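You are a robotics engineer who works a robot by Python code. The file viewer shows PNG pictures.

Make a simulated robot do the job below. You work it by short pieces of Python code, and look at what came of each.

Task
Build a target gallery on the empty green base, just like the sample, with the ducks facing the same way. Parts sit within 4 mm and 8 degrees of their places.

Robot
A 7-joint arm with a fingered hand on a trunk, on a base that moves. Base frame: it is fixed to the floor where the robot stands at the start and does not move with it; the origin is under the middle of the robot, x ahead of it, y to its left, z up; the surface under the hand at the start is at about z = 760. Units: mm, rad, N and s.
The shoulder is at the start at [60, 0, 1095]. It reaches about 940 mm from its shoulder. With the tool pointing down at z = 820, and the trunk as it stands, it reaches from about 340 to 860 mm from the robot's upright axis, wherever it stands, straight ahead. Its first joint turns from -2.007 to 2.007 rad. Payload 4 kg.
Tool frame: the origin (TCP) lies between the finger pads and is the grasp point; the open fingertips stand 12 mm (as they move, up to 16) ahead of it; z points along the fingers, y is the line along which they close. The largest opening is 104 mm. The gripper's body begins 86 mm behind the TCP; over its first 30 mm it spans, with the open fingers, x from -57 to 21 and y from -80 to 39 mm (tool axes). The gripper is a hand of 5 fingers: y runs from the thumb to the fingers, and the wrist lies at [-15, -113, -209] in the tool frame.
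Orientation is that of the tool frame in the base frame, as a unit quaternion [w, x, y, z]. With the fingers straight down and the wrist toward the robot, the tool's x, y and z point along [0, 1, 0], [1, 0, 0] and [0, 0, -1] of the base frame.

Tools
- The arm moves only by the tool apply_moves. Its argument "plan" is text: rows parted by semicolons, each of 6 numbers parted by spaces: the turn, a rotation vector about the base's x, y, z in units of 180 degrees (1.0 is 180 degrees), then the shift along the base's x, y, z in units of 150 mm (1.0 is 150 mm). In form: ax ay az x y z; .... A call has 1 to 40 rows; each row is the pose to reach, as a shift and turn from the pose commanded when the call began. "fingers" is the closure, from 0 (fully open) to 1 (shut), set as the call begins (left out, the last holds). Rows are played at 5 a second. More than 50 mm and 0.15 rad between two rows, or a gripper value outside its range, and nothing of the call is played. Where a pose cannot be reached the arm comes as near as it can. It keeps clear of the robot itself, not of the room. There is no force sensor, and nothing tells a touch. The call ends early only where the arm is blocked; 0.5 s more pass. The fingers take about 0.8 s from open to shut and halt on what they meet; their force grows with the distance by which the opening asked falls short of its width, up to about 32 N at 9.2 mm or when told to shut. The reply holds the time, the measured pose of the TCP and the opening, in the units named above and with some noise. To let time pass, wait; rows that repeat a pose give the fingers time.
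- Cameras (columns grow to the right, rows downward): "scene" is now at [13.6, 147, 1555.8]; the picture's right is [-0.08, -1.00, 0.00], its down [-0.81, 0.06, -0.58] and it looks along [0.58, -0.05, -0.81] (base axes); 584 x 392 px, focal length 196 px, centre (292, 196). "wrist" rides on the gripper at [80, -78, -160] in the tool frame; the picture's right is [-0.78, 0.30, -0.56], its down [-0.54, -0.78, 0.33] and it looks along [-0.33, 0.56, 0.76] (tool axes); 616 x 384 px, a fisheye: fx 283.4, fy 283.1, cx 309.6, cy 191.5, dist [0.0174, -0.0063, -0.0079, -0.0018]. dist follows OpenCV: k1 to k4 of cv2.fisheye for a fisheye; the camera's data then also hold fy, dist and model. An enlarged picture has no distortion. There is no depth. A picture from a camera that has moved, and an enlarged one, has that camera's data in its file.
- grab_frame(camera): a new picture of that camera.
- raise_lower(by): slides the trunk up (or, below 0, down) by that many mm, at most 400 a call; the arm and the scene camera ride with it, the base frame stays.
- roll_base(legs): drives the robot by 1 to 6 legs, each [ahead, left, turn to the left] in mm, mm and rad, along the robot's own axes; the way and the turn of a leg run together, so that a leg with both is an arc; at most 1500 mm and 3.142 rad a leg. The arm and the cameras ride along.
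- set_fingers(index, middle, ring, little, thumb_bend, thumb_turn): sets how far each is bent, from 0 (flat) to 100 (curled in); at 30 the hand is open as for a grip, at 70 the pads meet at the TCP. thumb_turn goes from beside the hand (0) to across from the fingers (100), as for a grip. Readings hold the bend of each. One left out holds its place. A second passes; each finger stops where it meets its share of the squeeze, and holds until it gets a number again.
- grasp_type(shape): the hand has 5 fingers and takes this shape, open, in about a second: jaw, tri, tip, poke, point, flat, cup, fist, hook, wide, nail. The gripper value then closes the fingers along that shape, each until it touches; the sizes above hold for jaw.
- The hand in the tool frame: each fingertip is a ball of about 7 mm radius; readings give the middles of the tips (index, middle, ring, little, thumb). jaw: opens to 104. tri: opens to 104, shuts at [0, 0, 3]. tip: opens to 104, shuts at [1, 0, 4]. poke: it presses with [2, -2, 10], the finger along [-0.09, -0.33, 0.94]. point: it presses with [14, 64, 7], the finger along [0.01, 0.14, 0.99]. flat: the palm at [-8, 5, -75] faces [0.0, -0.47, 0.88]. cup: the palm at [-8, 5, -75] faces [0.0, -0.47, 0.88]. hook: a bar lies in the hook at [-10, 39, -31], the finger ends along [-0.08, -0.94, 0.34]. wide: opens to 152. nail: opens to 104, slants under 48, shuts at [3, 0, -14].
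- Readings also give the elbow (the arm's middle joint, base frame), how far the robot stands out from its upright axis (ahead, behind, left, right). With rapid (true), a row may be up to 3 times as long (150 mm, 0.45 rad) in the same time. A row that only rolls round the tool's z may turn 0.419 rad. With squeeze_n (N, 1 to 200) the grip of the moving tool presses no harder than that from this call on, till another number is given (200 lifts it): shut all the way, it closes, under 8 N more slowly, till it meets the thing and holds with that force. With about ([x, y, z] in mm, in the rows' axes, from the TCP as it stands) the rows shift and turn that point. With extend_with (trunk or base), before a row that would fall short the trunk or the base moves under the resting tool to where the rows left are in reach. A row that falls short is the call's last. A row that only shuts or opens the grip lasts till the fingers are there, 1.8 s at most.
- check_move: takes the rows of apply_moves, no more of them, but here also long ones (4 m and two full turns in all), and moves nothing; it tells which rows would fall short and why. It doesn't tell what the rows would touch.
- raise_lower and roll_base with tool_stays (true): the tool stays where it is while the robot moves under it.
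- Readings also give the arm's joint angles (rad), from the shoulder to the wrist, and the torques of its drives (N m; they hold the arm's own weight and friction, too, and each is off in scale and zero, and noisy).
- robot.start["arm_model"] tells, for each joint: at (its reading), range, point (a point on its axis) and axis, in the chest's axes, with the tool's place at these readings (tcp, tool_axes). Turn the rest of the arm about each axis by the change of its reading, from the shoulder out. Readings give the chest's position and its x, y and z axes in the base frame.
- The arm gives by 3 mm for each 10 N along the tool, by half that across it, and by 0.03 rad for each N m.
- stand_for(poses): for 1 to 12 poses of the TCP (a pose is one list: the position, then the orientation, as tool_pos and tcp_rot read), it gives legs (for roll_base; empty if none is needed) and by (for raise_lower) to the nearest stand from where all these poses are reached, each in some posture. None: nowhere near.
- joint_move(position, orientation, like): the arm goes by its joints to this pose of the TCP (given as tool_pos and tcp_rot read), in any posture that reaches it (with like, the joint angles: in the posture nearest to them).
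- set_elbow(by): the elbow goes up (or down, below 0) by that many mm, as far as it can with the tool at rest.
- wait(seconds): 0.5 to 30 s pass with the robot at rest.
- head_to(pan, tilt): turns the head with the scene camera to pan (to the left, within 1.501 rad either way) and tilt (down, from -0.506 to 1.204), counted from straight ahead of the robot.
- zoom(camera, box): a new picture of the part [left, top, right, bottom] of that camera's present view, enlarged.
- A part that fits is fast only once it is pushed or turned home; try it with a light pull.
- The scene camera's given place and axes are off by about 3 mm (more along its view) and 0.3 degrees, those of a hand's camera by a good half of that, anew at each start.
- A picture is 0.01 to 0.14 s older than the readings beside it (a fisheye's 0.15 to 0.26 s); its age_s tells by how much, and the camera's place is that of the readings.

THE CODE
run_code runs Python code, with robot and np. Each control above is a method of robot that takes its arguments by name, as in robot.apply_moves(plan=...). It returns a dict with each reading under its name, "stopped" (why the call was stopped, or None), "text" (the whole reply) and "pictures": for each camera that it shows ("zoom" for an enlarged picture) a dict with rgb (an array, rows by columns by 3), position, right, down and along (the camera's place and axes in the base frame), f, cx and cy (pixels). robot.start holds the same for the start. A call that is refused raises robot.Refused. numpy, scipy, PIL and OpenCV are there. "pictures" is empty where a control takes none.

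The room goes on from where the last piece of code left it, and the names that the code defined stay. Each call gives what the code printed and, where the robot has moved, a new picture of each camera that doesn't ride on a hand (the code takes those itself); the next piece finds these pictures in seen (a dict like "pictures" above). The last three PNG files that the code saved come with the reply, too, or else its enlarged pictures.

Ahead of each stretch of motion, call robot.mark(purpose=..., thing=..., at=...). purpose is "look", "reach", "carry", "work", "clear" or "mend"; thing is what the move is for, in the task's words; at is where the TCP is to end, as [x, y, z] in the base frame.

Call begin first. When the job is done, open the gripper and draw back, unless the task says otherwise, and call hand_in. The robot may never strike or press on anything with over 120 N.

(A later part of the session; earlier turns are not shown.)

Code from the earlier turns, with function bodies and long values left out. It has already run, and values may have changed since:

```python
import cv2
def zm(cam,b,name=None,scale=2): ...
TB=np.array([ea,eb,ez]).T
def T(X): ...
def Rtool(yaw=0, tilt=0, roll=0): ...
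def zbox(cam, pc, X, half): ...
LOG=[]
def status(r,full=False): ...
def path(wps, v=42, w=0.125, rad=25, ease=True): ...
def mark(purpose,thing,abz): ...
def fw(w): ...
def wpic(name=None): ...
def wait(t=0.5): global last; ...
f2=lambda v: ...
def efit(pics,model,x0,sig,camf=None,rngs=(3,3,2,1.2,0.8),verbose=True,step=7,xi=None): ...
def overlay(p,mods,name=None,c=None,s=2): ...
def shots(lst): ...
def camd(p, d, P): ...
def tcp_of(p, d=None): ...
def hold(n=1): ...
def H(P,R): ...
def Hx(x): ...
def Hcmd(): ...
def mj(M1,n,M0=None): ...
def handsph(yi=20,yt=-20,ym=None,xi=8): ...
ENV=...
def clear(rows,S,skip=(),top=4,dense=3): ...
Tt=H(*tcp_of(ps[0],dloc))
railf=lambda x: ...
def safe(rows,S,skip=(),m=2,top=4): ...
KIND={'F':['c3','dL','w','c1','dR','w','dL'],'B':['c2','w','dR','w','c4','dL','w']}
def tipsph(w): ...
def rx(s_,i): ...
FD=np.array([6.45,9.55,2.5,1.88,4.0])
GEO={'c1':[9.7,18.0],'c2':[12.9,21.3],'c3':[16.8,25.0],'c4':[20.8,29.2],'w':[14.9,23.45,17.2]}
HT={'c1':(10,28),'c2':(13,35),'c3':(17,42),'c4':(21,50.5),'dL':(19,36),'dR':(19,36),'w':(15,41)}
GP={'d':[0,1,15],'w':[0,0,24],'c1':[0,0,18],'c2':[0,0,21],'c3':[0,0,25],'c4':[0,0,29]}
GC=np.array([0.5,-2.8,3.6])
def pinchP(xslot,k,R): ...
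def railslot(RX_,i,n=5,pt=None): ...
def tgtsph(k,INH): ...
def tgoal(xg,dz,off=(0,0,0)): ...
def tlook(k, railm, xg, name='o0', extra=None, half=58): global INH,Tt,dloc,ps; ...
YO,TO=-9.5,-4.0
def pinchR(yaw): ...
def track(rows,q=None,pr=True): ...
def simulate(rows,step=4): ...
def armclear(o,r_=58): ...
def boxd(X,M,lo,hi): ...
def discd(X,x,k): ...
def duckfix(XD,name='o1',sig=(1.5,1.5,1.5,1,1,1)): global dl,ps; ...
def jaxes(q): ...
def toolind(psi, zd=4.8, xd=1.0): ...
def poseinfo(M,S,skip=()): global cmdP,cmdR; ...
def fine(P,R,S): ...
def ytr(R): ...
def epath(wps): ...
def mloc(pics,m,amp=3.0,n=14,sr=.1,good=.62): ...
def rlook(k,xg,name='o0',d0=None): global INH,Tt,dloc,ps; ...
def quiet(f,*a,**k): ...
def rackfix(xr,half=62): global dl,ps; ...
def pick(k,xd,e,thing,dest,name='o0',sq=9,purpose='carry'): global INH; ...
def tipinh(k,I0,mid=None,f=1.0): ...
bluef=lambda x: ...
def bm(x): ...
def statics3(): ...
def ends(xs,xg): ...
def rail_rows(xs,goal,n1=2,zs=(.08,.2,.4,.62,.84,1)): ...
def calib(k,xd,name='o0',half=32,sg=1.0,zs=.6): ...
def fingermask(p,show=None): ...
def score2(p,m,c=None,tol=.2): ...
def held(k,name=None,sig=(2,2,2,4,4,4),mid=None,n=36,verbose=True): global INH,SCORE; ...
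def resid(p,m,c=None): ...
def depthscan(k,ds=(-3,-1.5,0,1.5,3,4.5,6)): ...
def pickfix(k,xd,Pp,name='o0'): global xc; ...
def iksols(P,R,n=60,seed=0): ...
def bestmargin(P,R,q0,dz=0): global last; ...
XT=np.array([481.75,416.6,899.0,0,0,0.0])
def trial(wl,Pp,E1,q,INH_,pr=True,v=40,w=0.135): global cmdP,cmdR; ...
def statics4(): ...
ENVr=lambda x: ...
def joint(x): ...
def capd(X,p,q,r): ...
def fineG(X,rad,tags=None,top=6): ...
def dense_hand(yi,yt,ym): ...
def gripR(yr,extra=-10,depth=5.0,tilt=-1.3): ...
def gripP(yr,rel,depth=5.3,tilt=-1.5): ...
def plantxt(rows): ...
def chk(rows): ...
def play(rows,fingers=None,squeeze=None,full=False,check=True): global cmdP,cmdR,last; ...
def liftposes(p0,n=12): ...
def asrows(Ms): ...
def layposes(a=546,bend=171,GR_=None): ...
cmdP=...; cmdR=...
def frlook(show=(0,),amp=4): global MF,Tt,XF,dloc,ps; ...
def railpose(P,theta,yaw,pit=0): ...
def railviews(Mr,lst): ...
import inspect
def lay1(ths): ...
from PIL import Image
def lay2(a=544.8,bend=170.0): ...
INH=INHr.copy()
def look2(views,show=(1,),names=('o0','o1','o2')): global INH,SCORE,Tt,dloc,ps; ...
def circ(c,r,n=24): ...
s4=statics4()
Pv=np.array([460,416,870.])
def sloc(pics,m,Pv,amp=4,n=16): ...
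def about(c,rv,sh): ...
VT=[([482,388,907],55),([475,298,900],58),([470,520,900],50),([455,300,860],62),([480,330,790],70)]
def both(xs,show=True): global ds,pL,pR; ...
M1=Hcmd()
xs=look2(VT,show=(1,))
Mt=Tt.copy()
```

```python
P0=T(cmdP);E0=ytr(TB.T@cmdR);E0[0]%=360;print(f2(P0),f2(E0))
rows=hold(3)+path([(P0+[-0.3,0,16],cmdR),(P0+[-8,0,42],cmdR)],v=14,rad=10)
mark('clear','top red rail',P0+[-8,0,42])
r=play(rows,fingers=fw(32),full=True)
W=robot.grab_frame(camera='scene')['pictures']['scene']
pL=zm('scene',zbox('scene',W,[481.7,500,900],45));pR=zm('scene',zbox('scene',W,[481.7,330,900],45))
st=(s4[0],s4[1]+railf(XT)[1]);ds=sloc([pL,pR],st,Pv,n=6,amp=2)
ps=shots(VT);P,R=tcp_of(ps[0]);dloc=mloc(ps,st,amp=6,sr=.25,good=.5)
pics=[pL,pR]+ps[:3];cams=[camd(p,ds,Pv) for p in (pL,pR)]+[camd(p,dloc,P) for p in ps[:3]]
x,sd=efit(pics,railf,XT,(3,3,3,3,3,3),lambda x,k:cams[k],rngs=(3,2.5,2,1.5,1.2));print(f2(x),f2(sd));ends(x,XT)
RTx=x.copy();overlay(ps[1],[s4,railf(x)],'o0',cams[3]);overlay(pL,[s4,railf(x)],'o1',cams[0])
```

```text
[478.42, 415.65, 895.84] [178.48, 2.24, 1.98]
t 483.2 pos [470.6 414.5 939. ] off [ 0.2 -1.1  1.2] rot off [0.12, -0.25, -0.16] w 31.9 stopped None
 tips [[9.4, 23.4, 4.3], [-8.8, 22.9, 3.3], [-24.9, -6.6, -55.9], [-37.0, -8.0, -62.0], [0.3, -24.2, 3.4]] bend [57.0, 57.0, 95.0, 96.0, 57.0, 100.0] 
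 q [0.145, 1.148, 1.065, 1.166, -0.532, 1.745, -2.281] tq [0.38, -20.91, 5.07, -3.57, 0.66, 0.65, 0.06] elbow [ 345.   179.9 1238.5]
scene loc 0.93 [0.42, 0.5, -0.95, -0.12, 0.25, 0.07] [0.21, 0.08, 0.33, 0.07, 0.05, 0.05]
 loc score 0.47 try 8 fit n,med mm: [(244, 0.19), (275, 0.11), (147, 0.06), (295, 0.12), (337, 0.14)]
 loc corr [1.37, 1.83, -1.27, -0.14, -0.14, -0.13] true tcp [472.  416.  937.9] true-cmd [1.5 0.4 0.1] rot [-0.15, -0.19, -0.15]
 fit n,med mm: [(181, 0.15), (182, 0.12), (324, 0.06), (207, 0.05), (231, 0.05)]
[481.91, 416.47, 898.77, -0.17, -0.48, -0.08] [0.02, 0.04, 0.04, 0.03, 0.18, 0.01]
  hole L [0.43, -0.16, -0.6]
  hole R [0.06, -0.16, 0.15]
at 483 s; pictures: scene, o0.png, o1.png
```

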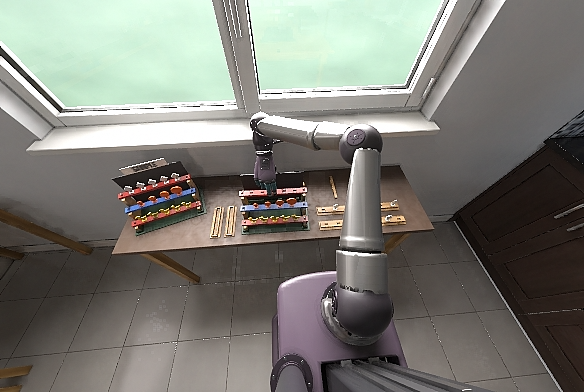

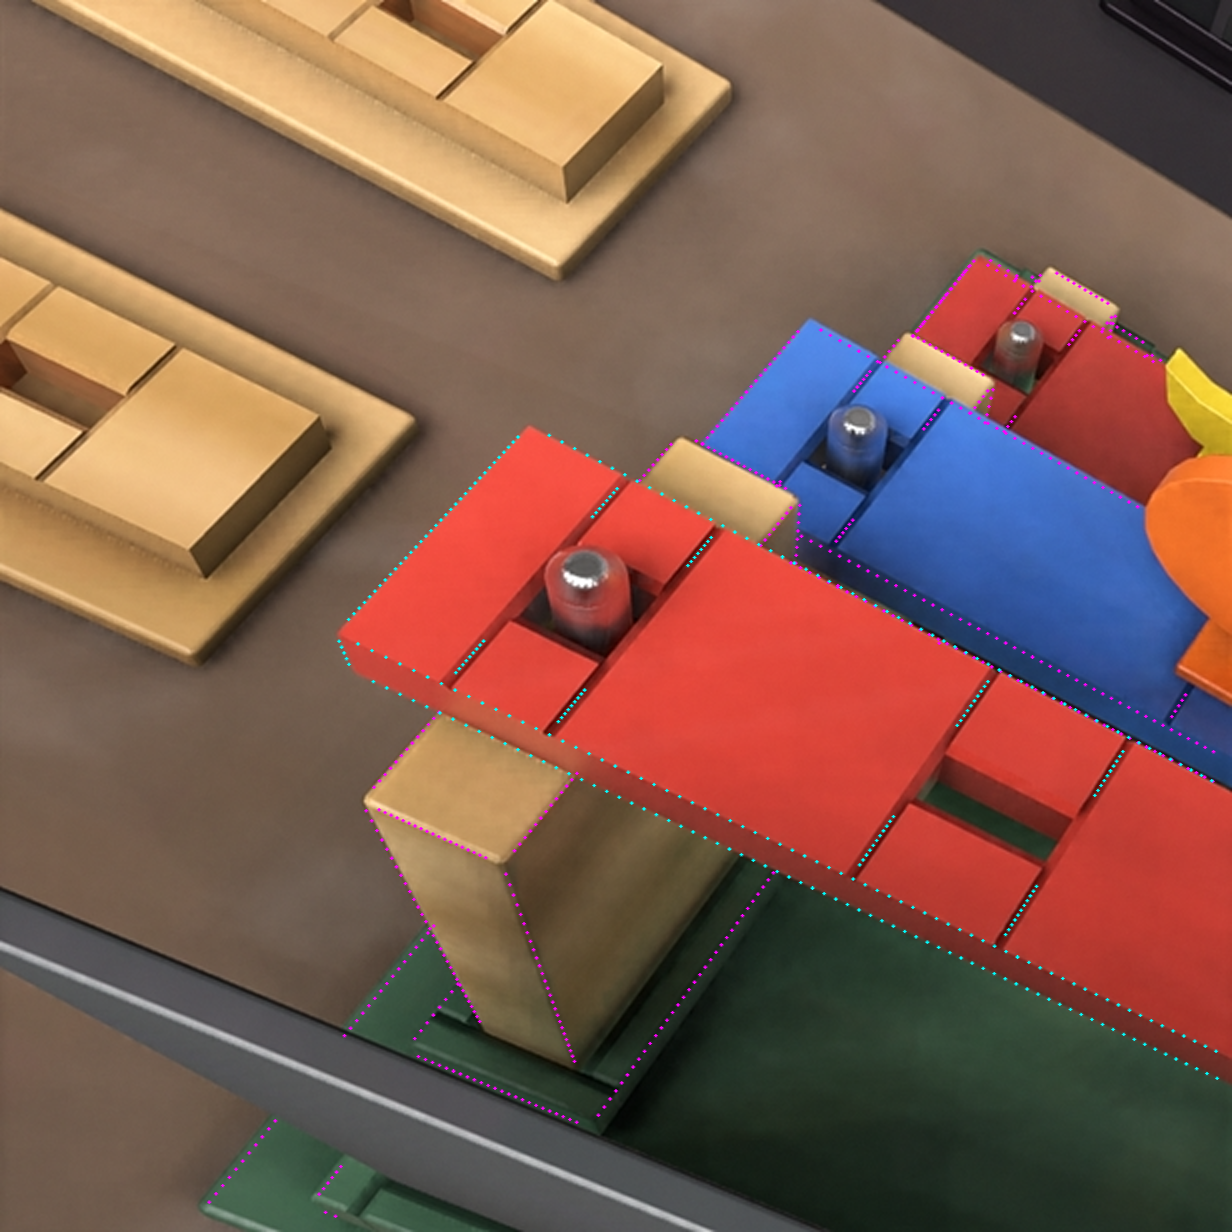

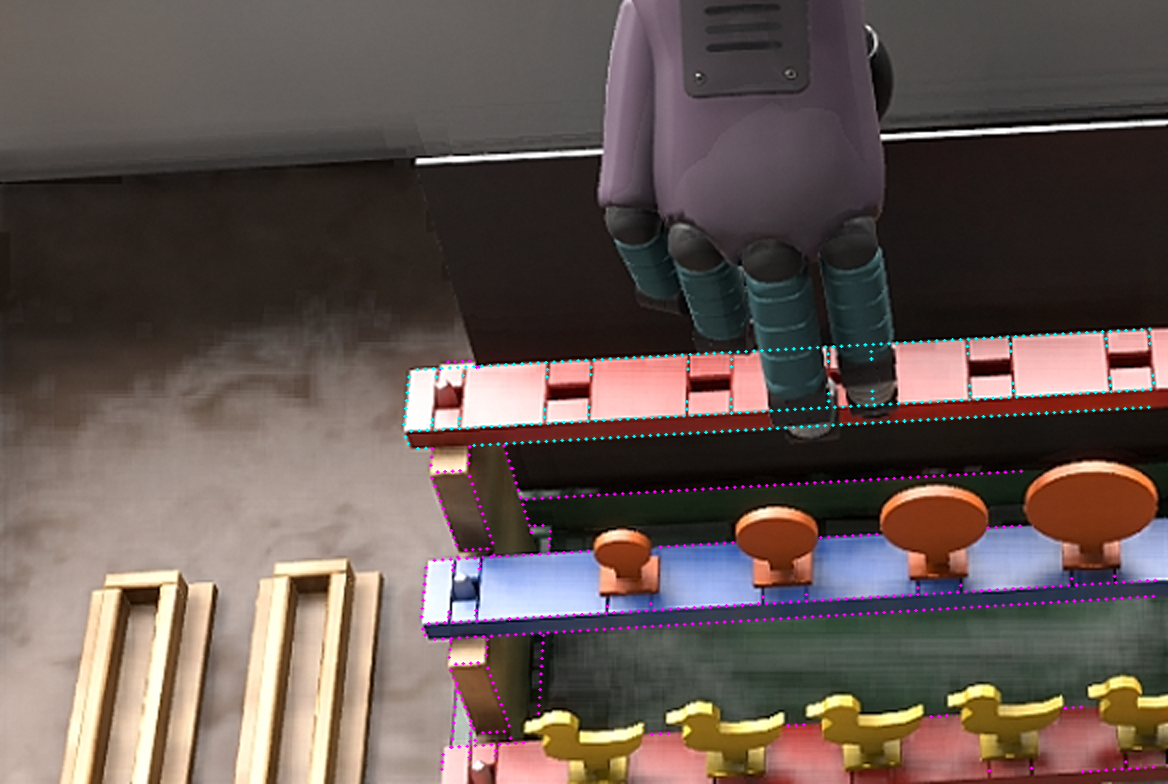

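```python
RT=np.array([481.9,416.5,898.95,0,0,-0.05]);RTm=railf(RT)
ENV['railT']=([469.7,275,889.2],[494.1,558,899.0])
z1=robot.zoom(camera='scene',box=[112,150,212,217])['pictures']['zoom']
z2=robot.zoom(camera='scene',box=[312,178,412,245])['pictures']['zoom']
Image.fromarray(cv2.resize(z1['rgb'],None,fx=2,fy=2,interpolation=cv2.INTER_CUBIC)).save('a.png')
Image.fromarray(cv2.resize(z2['rgb'],None,fx=2,fy=2,interpolation=cv2.INTER_CUBIC)).save('b.png')
print(GP,YO,TO,FD)
def trialh(wl,S,v=42,w=0.14,skip=('table',),pr=True):
    P0=T(cmdP);E0=ytr(TB.T@cmdR)
    if E0[0]<-90: E0[0]+=360
    rows=path(epath([(P0,E0)]+wl),v=v,w=w,rad=35);o=np.array(track(rows,pr=False))
    clear(rows,S,skip=skip,top=6);armclear(o);print(len(rows),'max step',np.abs(np.diff(o,axis=0)).max().round(2))
    if pr: print(np.round(o[::3],2),np.round(o[-1],2))
    return rows
xd=rx('B',1);k='w';RP=pinchR(0.6);Pp=pinchP(xd,k,RP);print(f2(xd),f2(Pp))
EP=(0.6+YO,TO,0)
wl=[([458,395,952],(168,0,0)),([452,320,955],(120,-2,0)),([452,235,940],(62,-5,0)),(Pp+[0,15,85],(12,TO,0)),(Pp+[0,0,55],EP)]
rows=trialh(wl,handsph(24,-24,24));chk(rows)
poseinfo(H(Pp+[0,0,55],TB.T@RP),handsph(59,-60,59))
```

```text
{'d': [0, 1, 15], 'w': [0, 0, 24], 'c1': [0, 0, 17], 'c2': [0, 0, 21], 'c3': [0, 0, 25], 'c4': [0, 0, 29]} -9.5 -4.0 [6.5 9.6 2.5 1.9 4. ]
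[452.9, 138.79, 778.3, 0.0, 0.0, 0.6] [455.33, 137.91, 806.09]
 clearance [('wall', (13.4, 0.0, [0, -33, -17])), ('railT', (31.1, 0.0, [0, -24, 3])), ('pinR', (31.4, 13.7, [-9, 24, 4])), ('C2', (32.2, 0.0, [8, 24, 4])), ('B1', (34.3, 25.7, [0, -24, 3])), ('C3', (36.7, 10.7, [8, 24, 4]))]
   arm clearance (122, 'sill') joint margin [0.79, 1.01, 1.47, 0.42, 2.28, 0.28, 0.75]
26 max step 0.12
[[ 0.2  1.1  1.1  1.2 -0.5  1.7 -2.2]
 [ 0.4  1.1  1.1  1.3 -0.3  1.6 -2. ]
 [ 0.6  1.   1.1  1.5 -0.2  1.3 -1.9]
 [ 0.8  0.9  1.1  1.6 -0.1  1.1 -1.7]
 [ 1.   0.8  1.1  1.8  0.   0.8 -1.6]
 [ 1.1  0.8  1.1  2.   0.1  0.5 -1.4]
 [ 1.2  0.7  1.   2.1  0.2  0.2 -1.3]
 [ 1.1  0.7  0.9  2.2  0.4 -0.1 -1.1]
 [ 1.   0.7  0.8  2.2  0.6 -0.4 -1. ]] [ 1.   0.7  0.8  2.2  0.6 -0.5 -1. ]
26 rows: every row is in reach
 clearance [('F2', (54.9, 0.0, [0, -60, 3])), ('B1', (56.7, 0.0, [0, -60, 3])), ('rackF', (68.4, 0.0, [0, -60, 3])), ('rackB', (76.4, 0.0, [0, -60, 3])), ('stick1', (81.2, 0.0, [-9, 59, 4]))]
at 483 s; pictures: scene, a.png, b.png
```

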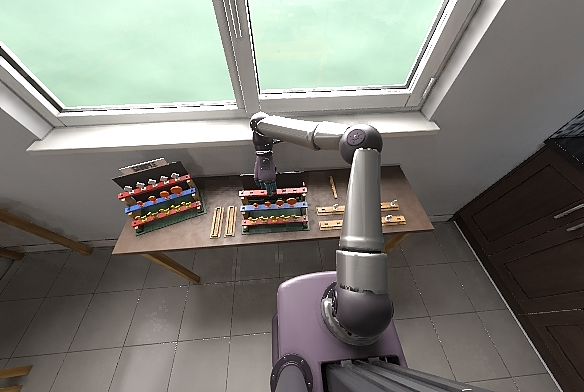

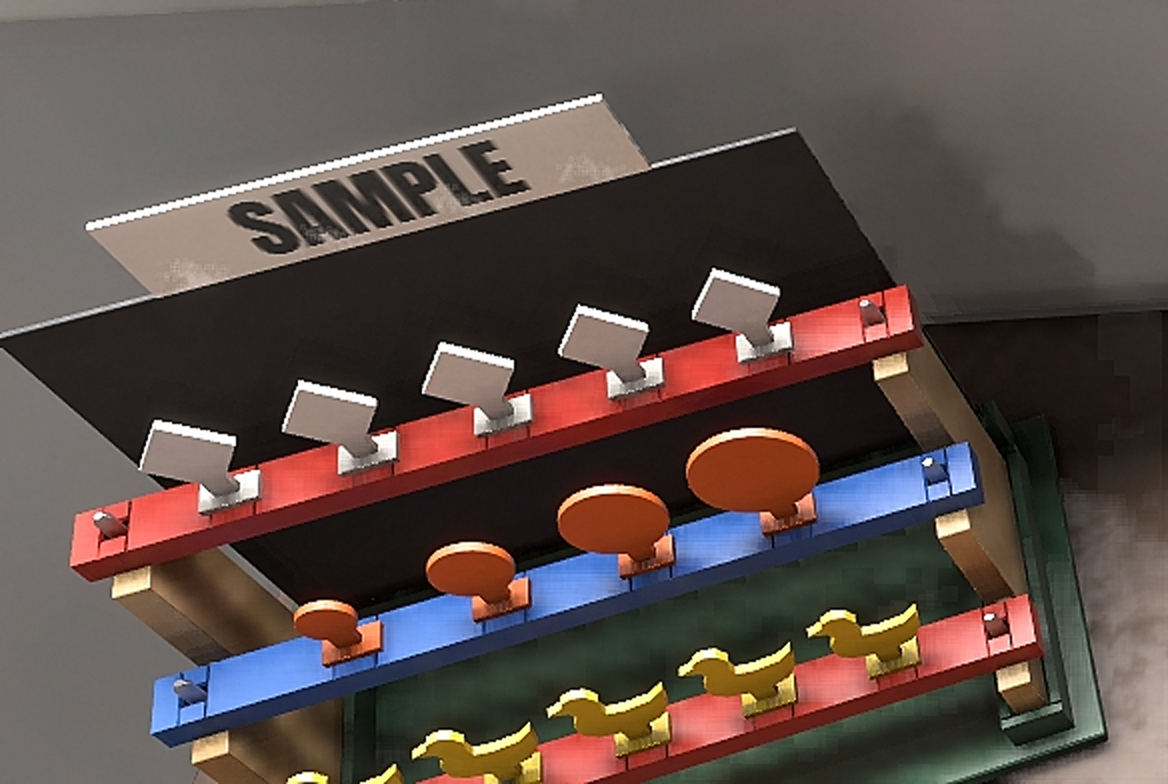

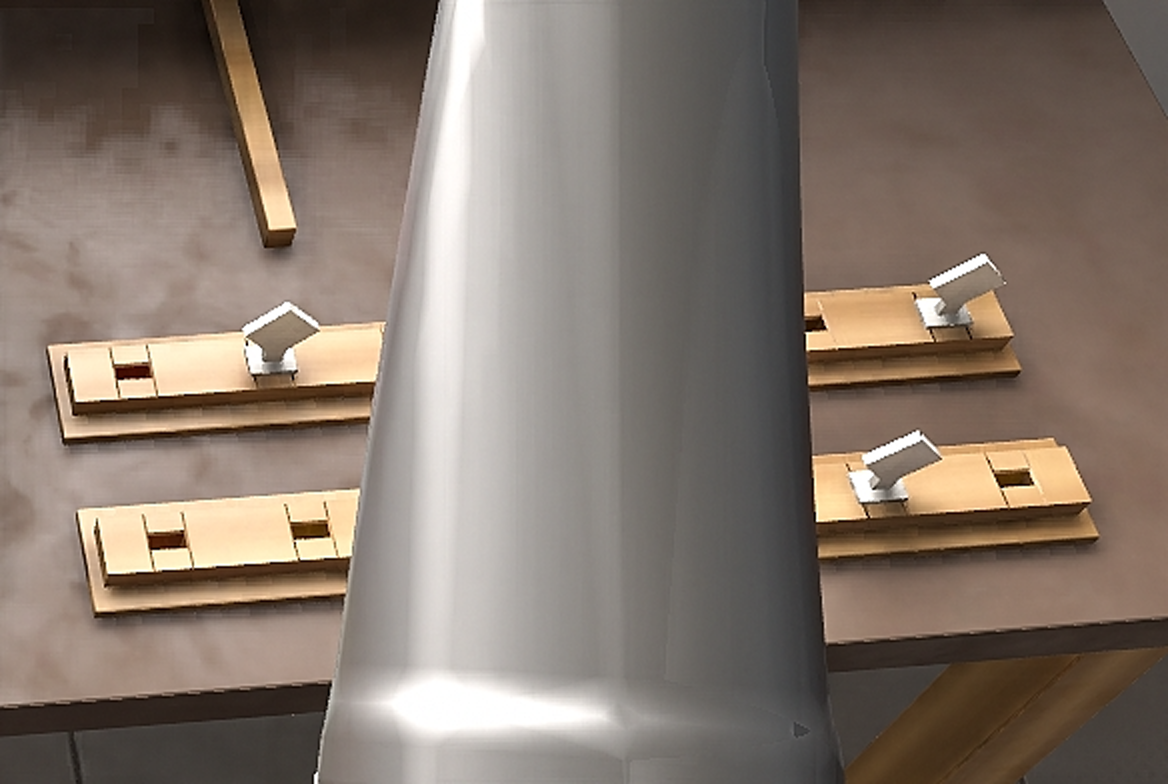

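```python
xg=railslot(RT,2)
for gz in (24,27):
  for tl in (-4,-8,-11):
    R_=TB.T@Rtool(YO,tl,0);P_=xg[:3]+[0,0,gz]-R_@GC
    o=[]
    for w in (4,13):
        S=tipsph(w);X=S[:,:3]@R_.T+P_;o.append(fineG(X,S[:,3],S[:,:3],top=2))
    print(gz,tl,o)
for i in range(5):
    xg=railslot(RT,i);R_=TB.T@Rtool(YO,-8,0);P_=xg[:3]+[0,0,27]-R_@GC
    poseinfo(H(P_,R_),tipsph(13))
print([ (np.round(T(l[0]),1).tolist(),f2(ytr(TB.T@l[1]))) for l in LOG if 880<T(l[0])[2]<890 and 432<T(l[0])[0]<446][-6:])
```

```text
24 -4 [[('wall', (3.2, [8, 33, -33])), ('c3', (42.5, [0, -9, 3]))], [('wall', (0.2, [8, 36, -33])), ('c3', (39.4, [0, -14, 3]))]]
24 -8 [[('wall', (6.4, [8, 33, -33])), ('c3', (42.2, [0, -9, 3]))], [('wall', (3.6, [8, 36, -33])), ('c3', (39.0, [0, -14, 3]))]]
24 -11 [[('wall', (8.9, [8, 33, -33])), ('c3', (42.0, [0, -9, 3]))], [('wall', (6.3, [8, 36, -33])), ('c3', (38.7, [0, -14, 3]))]]
27 -4 [[('wall', (4.0, [8, 33, -33])), ('c3', (44.3, [0, -9, 3]))], [('wall', (1.4, [8, 36, -33])), ('c3', (41.4, [0, -14, 3]))]]
27 -8 [[('wall', (7.4, [8, 33, -33])), ('c3', (44.0, [0, -9, 3]))], [('wall', (5.0, [6, 33, -25])), ('c3', (40.9, [0, -14, 3]))]]
27 -11 [[('wall', (10.1, [8, 33, -33])), ('c3', (43.8, [0, -9, 3]))], [('wall', (6.8, [6, 33, -25])), ('c3', (40.6, [0, -14, 3]))]]
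 clearance [('wall', (1.4, 0.0, [6, 33, -25])), ('railT', (19.1, 0.0, [0, -14, 3])), ('pinL', (31.9, 0.0, [0, -14, 3])), ('sideLt', (39.6, 0.0, [0, -14, 3])), ('C0', (46.3, 0.0, [0, -14, 3]))]
 clearance [('wall', (1.4, 0.0, [6, 33, -25])), ('railT', (19.1, 0.0, [0, -14, 3])), ('C1', (41.0, 0.0, [0, -14, 3])), ('C0', (49.2, 0.0, [0, -14, 3])), ('C2', (61.5, 0.0, [0, -14, 3]))]
 clearance [('wall', (1.5, 0.0, [6, 33, -25])), ('railT', (19.1, 0.0, [0, -14, 3])), ('C2', (36.1, 0.0, [0, -14, 3])), ('C1', (41.6, 0.0, [0, -14, 3])), ('C3', (59.1, 0.0, [0, -14, 3]))]
 clearance [('wall', (1.5, 0.0, [6, 33, -25])), ('railT', (19.1, 0.0, [0, -14, 3])), ('C3', (31.0, 0.0, [0, -14, 3])), ('C2', (35.2, 0.0, [0, -14, 3])), ('C1', (66.4, 0.0, [0, -14, 3]))]
 clearance [('wall', (1.5, 0.0, [6, 33, -25])), ('railT', (19.1, 0.0, [0, -14, 3])), ('C3', (29.6, 0.0, [0, -14, 3])), ('pinR', (33.9, 0.0, [0, 14, 4])), ('sideRt', (40.6, 0.0, [0, 14, 4]))]
[([439.1, 415.6, 880.3], [-0.39, -1.97, 1.2]), ([437.6, 490.8, 887.9], [-8.59, -9.33, 1.77]), ([438.1, 390.3, 881.3], [-7.9, -7.48, 1.03]), ([437.8, 338.5, 887.4], [-7.18, -6.37, 0.12])]
at 483 s; pictures: none, as the robot has not moved
```

```python
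GP['w']=[0,0,26]
xd=rx('B',1);k='w';RP=pinchR(0.6);Pp=pinchP(xd,k,RP)
wl=[([458,395,952],(168,0,0)),([452,320,955],(120,-2,0)),([452,235,940],(62,-5,0)),(Pp+[0,15,80],(10,TO,0)),(Pp+[0,0,48],EP)]
rows=trialh(wl,handsph(24,-24,24),pr=False)
mark('reach','first white diamond',Pp)
r=play(rows)
last=robot.grasp_type(shape='tip');status(last)
rows=hold(2)+mj(H(Pp,TB.T@RP),5)
safe(rows,tipsph(22),skip=('B1',))
r=play(rows,fingers=fw(22),squeeze=9);r=wait();status(r,True)
e1,e2=pickfix(k,xd,Pp)
```

```text
clearance [('wall', (13.4, 0.0, [0, -33, -17])), ('B1', (29.8, 25.7, [0, -24, 3])), ('railT', (31.1, 0.0, [0, -24, 3])), ('pinR', (31.4, 13.7, [-9, 24, 4])), ('C2', (32.2, 0.0, [8, 24, 4])), ('C3', (36.7, 10.7, [8, 24, 4]))]
   arm clearance (122, 'sill') joint margin [0.79, 1.01, 1.47, 0.42, 2.29, 0.28, 0.75]
26 max step 0.12
t 489.5 pos [454.7 135.1 856.4] off [-0.6 -2.8  0.3] rot off [-0.0, 0.15, -0.31] w 31.9 stopped None
t 490.4 pos [454.6 135.3 856.3] off [-0.7 -2.6  0.2] rot off [-0.0, 0.15, -0.31] w 96.6 stopped None
 clearance [('rackB', (18.3, 6.7, [0, -18, 3])), ('table', (34.8, 6.7, [0, -18, 3])), ('rackF', (36.9, 6.7, [0, -18, 3])), ('stick1', (41.5, 6.7, [0, 18, 4]))]
t 494.3 pos [455.9 137.5 809. ] off [ 0.5 -0.4  0.9] rot off [-0.0, 0.15, -0.31] w 21.6 stopped None
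t 494.8 pos [455.9 137.5 808.9] off [ 0.5 -0.4  0.8] rot off [0.09, 0.08, -0.3] w 21.6 stopped None
 tips [[-0.3, 18.0, 4.4], [-9.5, -4.1, -47.8], [-25.5, -8.0, -55.2], [-35.3, -8.1, -60.9], [-0.1, -19.0, 2.8]] bend [62.0, 93.0, 95.0, 96.0, 62.0, 100.0] 
 q [0.93, 0.929, 0.717, 2.197, 0.442, -0.595, -0.946] tq [0.08, -15.27, 3.25, -1.61, -0.41, -0.48, 0.02] elbow [ 198.2   -0.2 1303.1]
 loc score 0.49 try 0 fit n,med mm: [(326, 0.09)]
 loc corr [0.05, 0.37, 1.22, 0.02, -0.08, -0.01] true tcp [455.1 138.5 810.2] true-cmd [-0.2  0.6  2.1] rot [0.03, 0.02, -0.1]
 calib 0.9 [453.26, 138.75, 778.44, -0.07, 0.12, 0.53, 15.02, 23.91, 17.17] d [0.36, -0.04, 0.14, -0.07, 0.12, -0.07, 0.12, 0.46, -0.03] sd [0.22, 0.27, 0.57, 0.24, 0.19, 0.25, 0.12, 0.2, 0.18]
 err rack [-0.24, 0.58, 2.08] err part [-0.65, 0.6, 1.94] off [ 0.5 -0.4  0.8]
at 495 s; pictures: scene, o0.png
```

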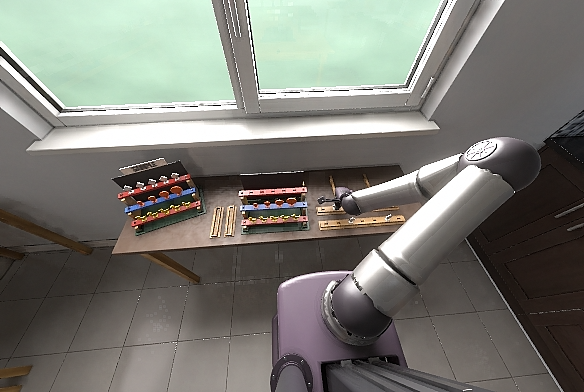

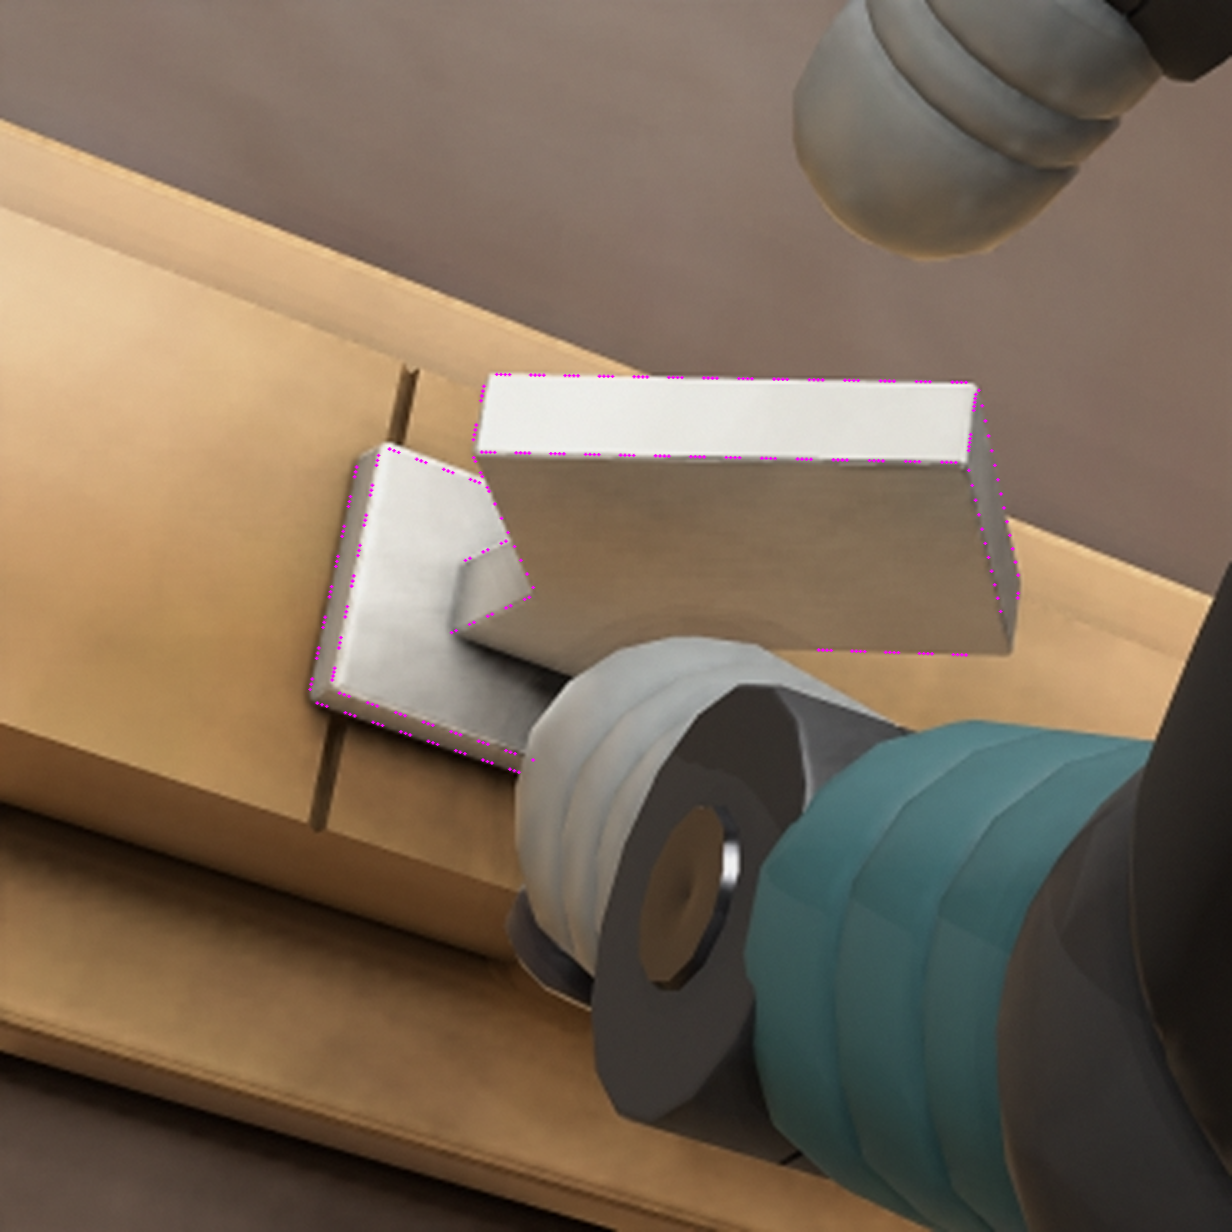

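```python
GEO['w']=[15.0,23.9,17.15]
xg=railslot(RT,0)
x,s=pick(k,xd,np.array([-0.7,0.6,1.3]),'first white diamond',xg[:3]+[0,0,30])
```

```text
t 496.1 pos [456.8 135.9 806.9] off [ 0.7 -1.4  0.1] rot off [0.09, 0.08, -0.3] w 0.5 stopped None
 tips [1.1, 5.8, 3.7] [-0.2, -9.0, 2.5]
t 497.8 pos [454.2 136.4 827.3] off [-1.9 -0.9  0.5] rot off [0.09, 0.08, -0.3] w 0.4 stopped None
 score 0.80 [136, 136, 136, 68, 67, 66] held [453.74, 136.46, 798.39, -0.38, 4.76, -1.19] chg [1.64, 0.32, 1.08, -0.41, 4.75, -1.68] tips [[4.8, -1.2, 25.9], [-10.0, -0.4, 24.9]]
 score 0.8 [1.1, 5.8, 3.7] [-0.2, -9.0, 2.5]
at 498 s; pictures: scene, o0.png
```

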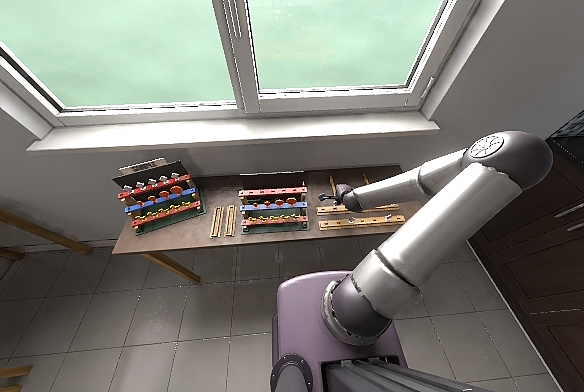

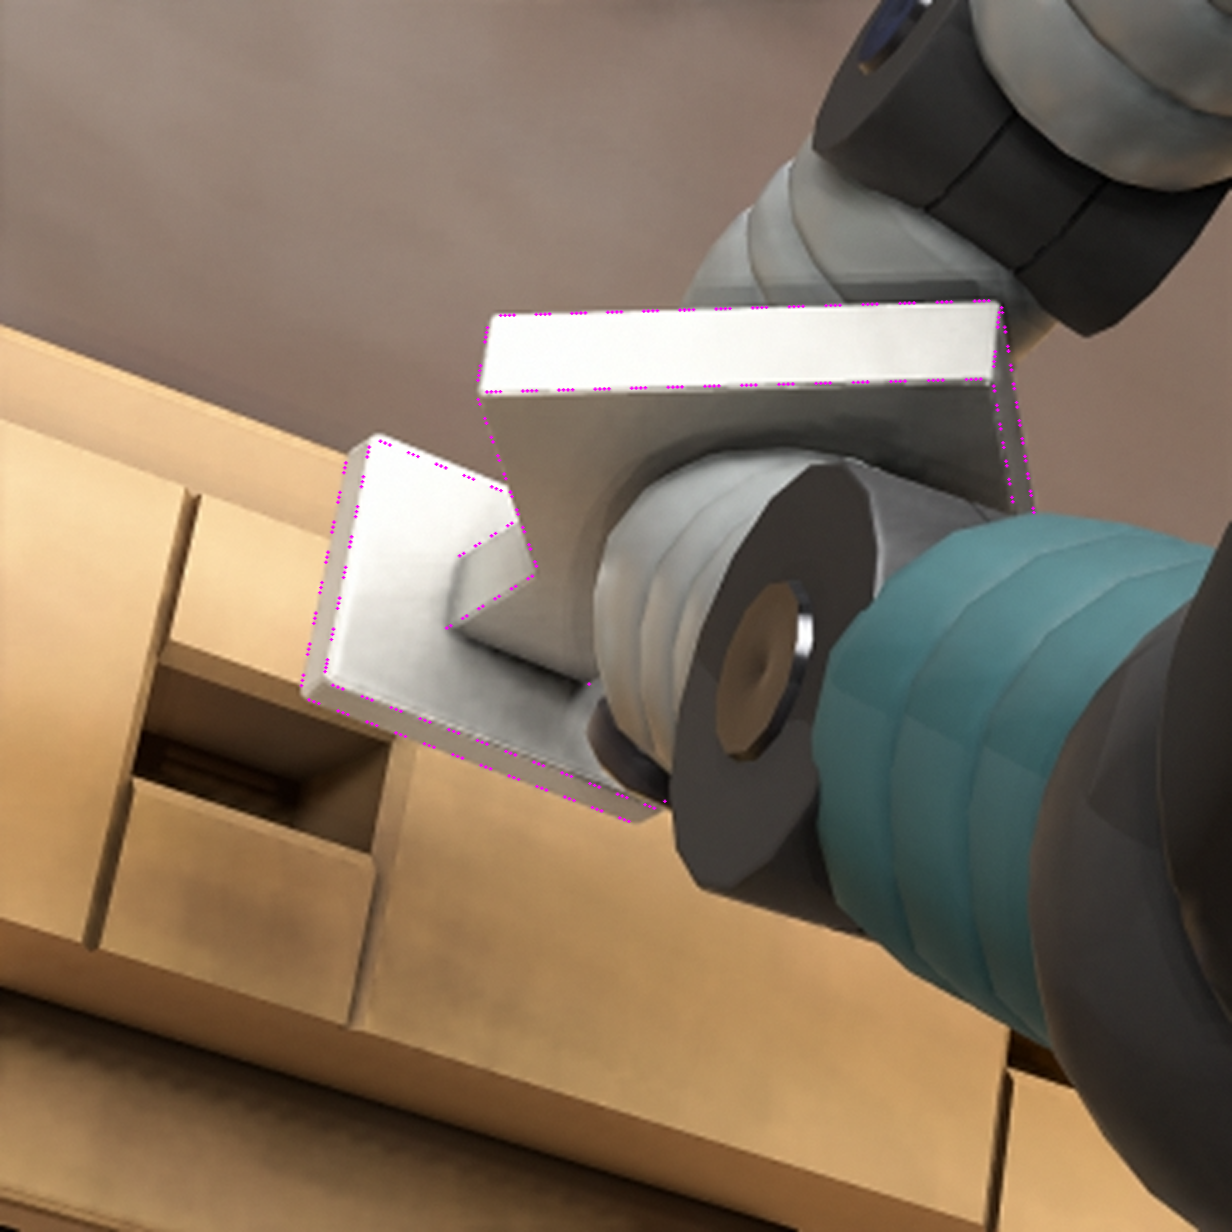

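```python
del ENV['B1']
def wallclear(rows,S):
    m=1e9;prev=(cmdP,cmdR)
    for P_,R_ in rows:
        for t in (.33,.66,1):
            X=T(S[:,:3]@R_.T+prev[0]*(1-t)+P_*t);d=boxd(X,Hx([521.9,416,770,0,1.7,0]),[0,-130,0],[3,130,190])-S[:,3];m=min(m,d.min())
        prev=(P_,R_)
    print(' wall clearance %.1f'%m);return m
def carryT(xg,via,up=45,vfrom=(-8,-14,20),skip=(),go=True):
    P0=T(cmdP);Pg,Rg=tgoal(xg,14.5);print(' goal',Pg,f2(ytr(TB.T@Rg)))
    wps=[(P0+[0,0,up],cmdR)]+[(np.array(v,float),Rg) for v in via]+[(Pg+vfrom,Rg),(Pg,Rg)]
    rows=path(wps,v=40,w=0.14,rad=30);S=np.vstack([tipsph(4),tgtsph('w',INH)])
    safe(rows,S,top=5,skip=('wall',)+tuple(skip),m=2);assert wallclear(rows,S)>5;assert armclear(simulate(rows))>25
    o=np.array(track(rows,pr=False));print(len(rows),'max step',np.abs(np.diff(o,axis=0)).max().round(2))
    if not go: return chk(rows)
    r=play(rows);r=wait();status(r)
    return tlook('w',RTm,xg)
carryT(xg,[[460,235,955],[466,400,966]],go=False)
```

```text
goal [480.4 505.2 942.1] [-8.1, -8.5, 1.07]
 clearance [('railT', (2.5, 13.7, [1, -4, 33])), ('rackB', (12.7, 0.0, [1, -4, 33])), ('pinR', (17.1, 6.3, [1, -4, 33])), ('C3', (25.7, 7.3, [1, -4, 33])), ('pinL', (26.5, 13.7, [1, -4, 33]))]
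 wall clearance 15.4
   min [-0.09, 0.35, 0.73, 1.87, 0.52, -1.02, -1.12] max [0.93, 0.8, 0.9, 2.29, 1.49, -0.4, -0.94] end [-0.09, 0.73, 0.86, 1.87, 1.45, -1.02, -1.09]
   arm clearance (218, 'F2') joint margin [1.03, 0.67, 1.67, 0.36, 1.37, 0.99, 1.88]
14 max step 0.16
14 rows: every row is in reach
at 498 s; pictures: scene
```

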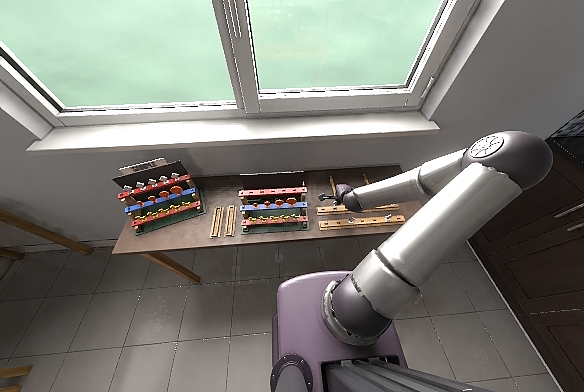

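```python
mark('carry','first white diamond',xg[:3]+[0,0,29])
xs=carryT(xg,[[460,235,955],[466,400,966]])
```

```text
goal [480.4 505.2 942.1] [-8.1, -8.5, 1.07]
 clearance [('railT', (2.5, 13.7, [1, -4, 33])), ('rackB', (12.7, 0.0, [1, -4, 33])), ('pinR', (17.1, 6.3, [1, -4, 33])), ('C3', (25.7, 7.3, [1, -4, 33])), ('pinL', (26.5, 13.7, [1, -4, 33]))]
 wall clearance 15.4
   min [-0.09, 0.35, 0.73, 1.87, 0.52, -1.02, -1.12] max [0.93, 0.8, 0.9, 2.29, 1.49, -0.4, -0.94] end [-0.09, 0.73, 0.86, 1.87, 1.45, -1.02, -1.09]
   arm clearance (218, 'F2') joint margin [1.03, 0.67, 1.67, 0.36, 1.37, 0.99, 1.88]
14 max step 0.16
t 501.6 pos [476.7 505.2 942. ] off [-3.7  0.  -0.1] rot off [-0.21, -0.03, -0.35] w 0.0 stopped None
t 502.1 pos [476.7 505.2 942. ] off [-3.7 -0.1 -0.1] rot off [-0.21, -0.03, -0.35] w 0.0 stopped None
 score 0.33 [5, 0, -12, -16, -19, -20] held [479.76, 508.85, 913.16, 0.36, -2.76, 1.04] chg [0.43, 2.37, -1.79, 0.78, -2.81, 1.27] tips [[3.3, -2.1, 26.4], [-6.3, -2.0, 28.3]]
 fit n,med mm: [(204, 0.04)]
 loc corr [-0.76, 1.93, -0.87, 0.04, -0.05, -0.04] true tcp [477.  507.2 942.8] true-cmd [-3.4  2.   0.6] rot [-0.38, -0.0, -0.21]
 depth fix -0.6 rel to slot [-3.22, 4.38, 13.85, 0.39, -2.81, 1.05] tab tip [-2.83, 4.44, 5.86]
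at 502 s; pictures: scene, o0.png
```

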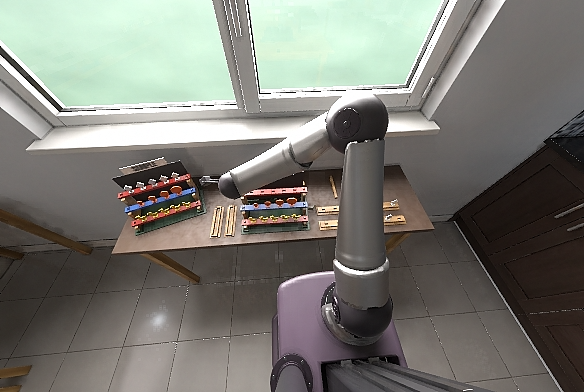

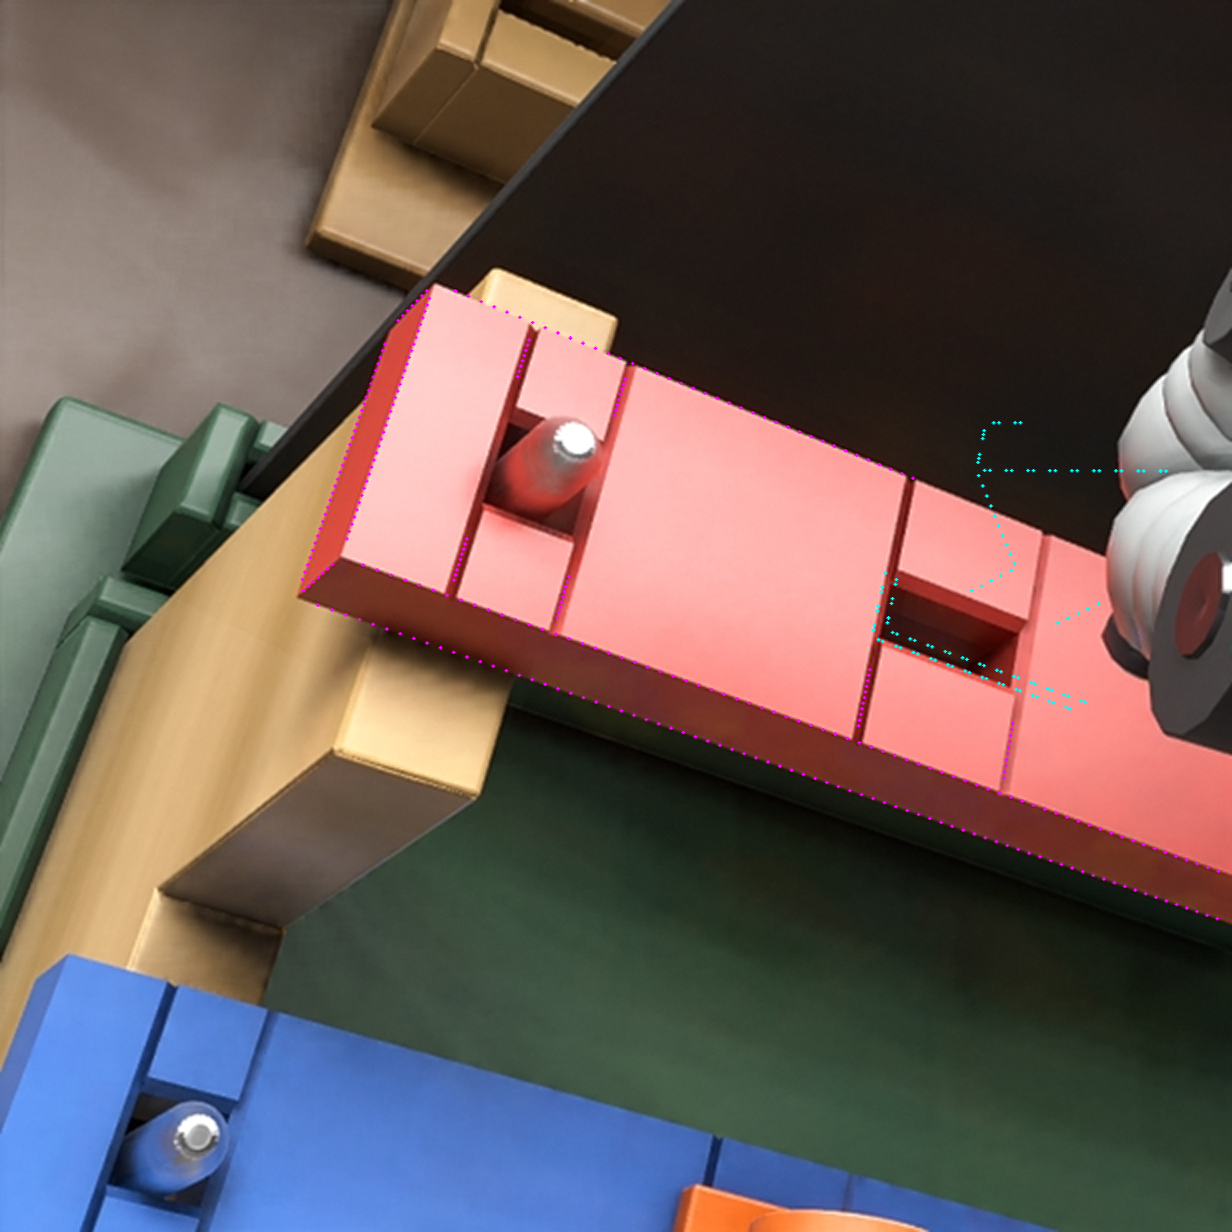

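```python
print(last['fingertips'],last['bend'])
z1=robot.zoom(camera='scene',box=[225,160,325,237])['pictures']['zoom']
z2=robot.zoom(camera='scene',box=[290,165,390,242])['pictures']['zoom']
W=wpic()
Image.fromarray(cv2.resize(z1['rgb'],None,fx=2,fy=2,interpolation=cv2.INTER_CUBIC)).save('a.png')
Image.fromarray(cv2.resize(z2['rgb'],None,fx=2,fy=2,interpolation=cv2.INTER_CUBIC)).save('b.png')
Image.fromarray(cv2.resize(W['rgb'],None,fx=2,fy=2,interpolation=cv2.INTER_CUBIC)).save('c.png')
```

```text
[[1.9, 3.2, 4.5], [-9.2, -3.1, -58.2], [-24.0, -3.9, -65.3], [-37.0, -6.2, -71.4], [0.4, -6.1, 1.6]] [71.0, 100.0, 100.0, 100.0, 71.0, 100.0]
at 502 s; pictures: a.png, b.png, c.png
```

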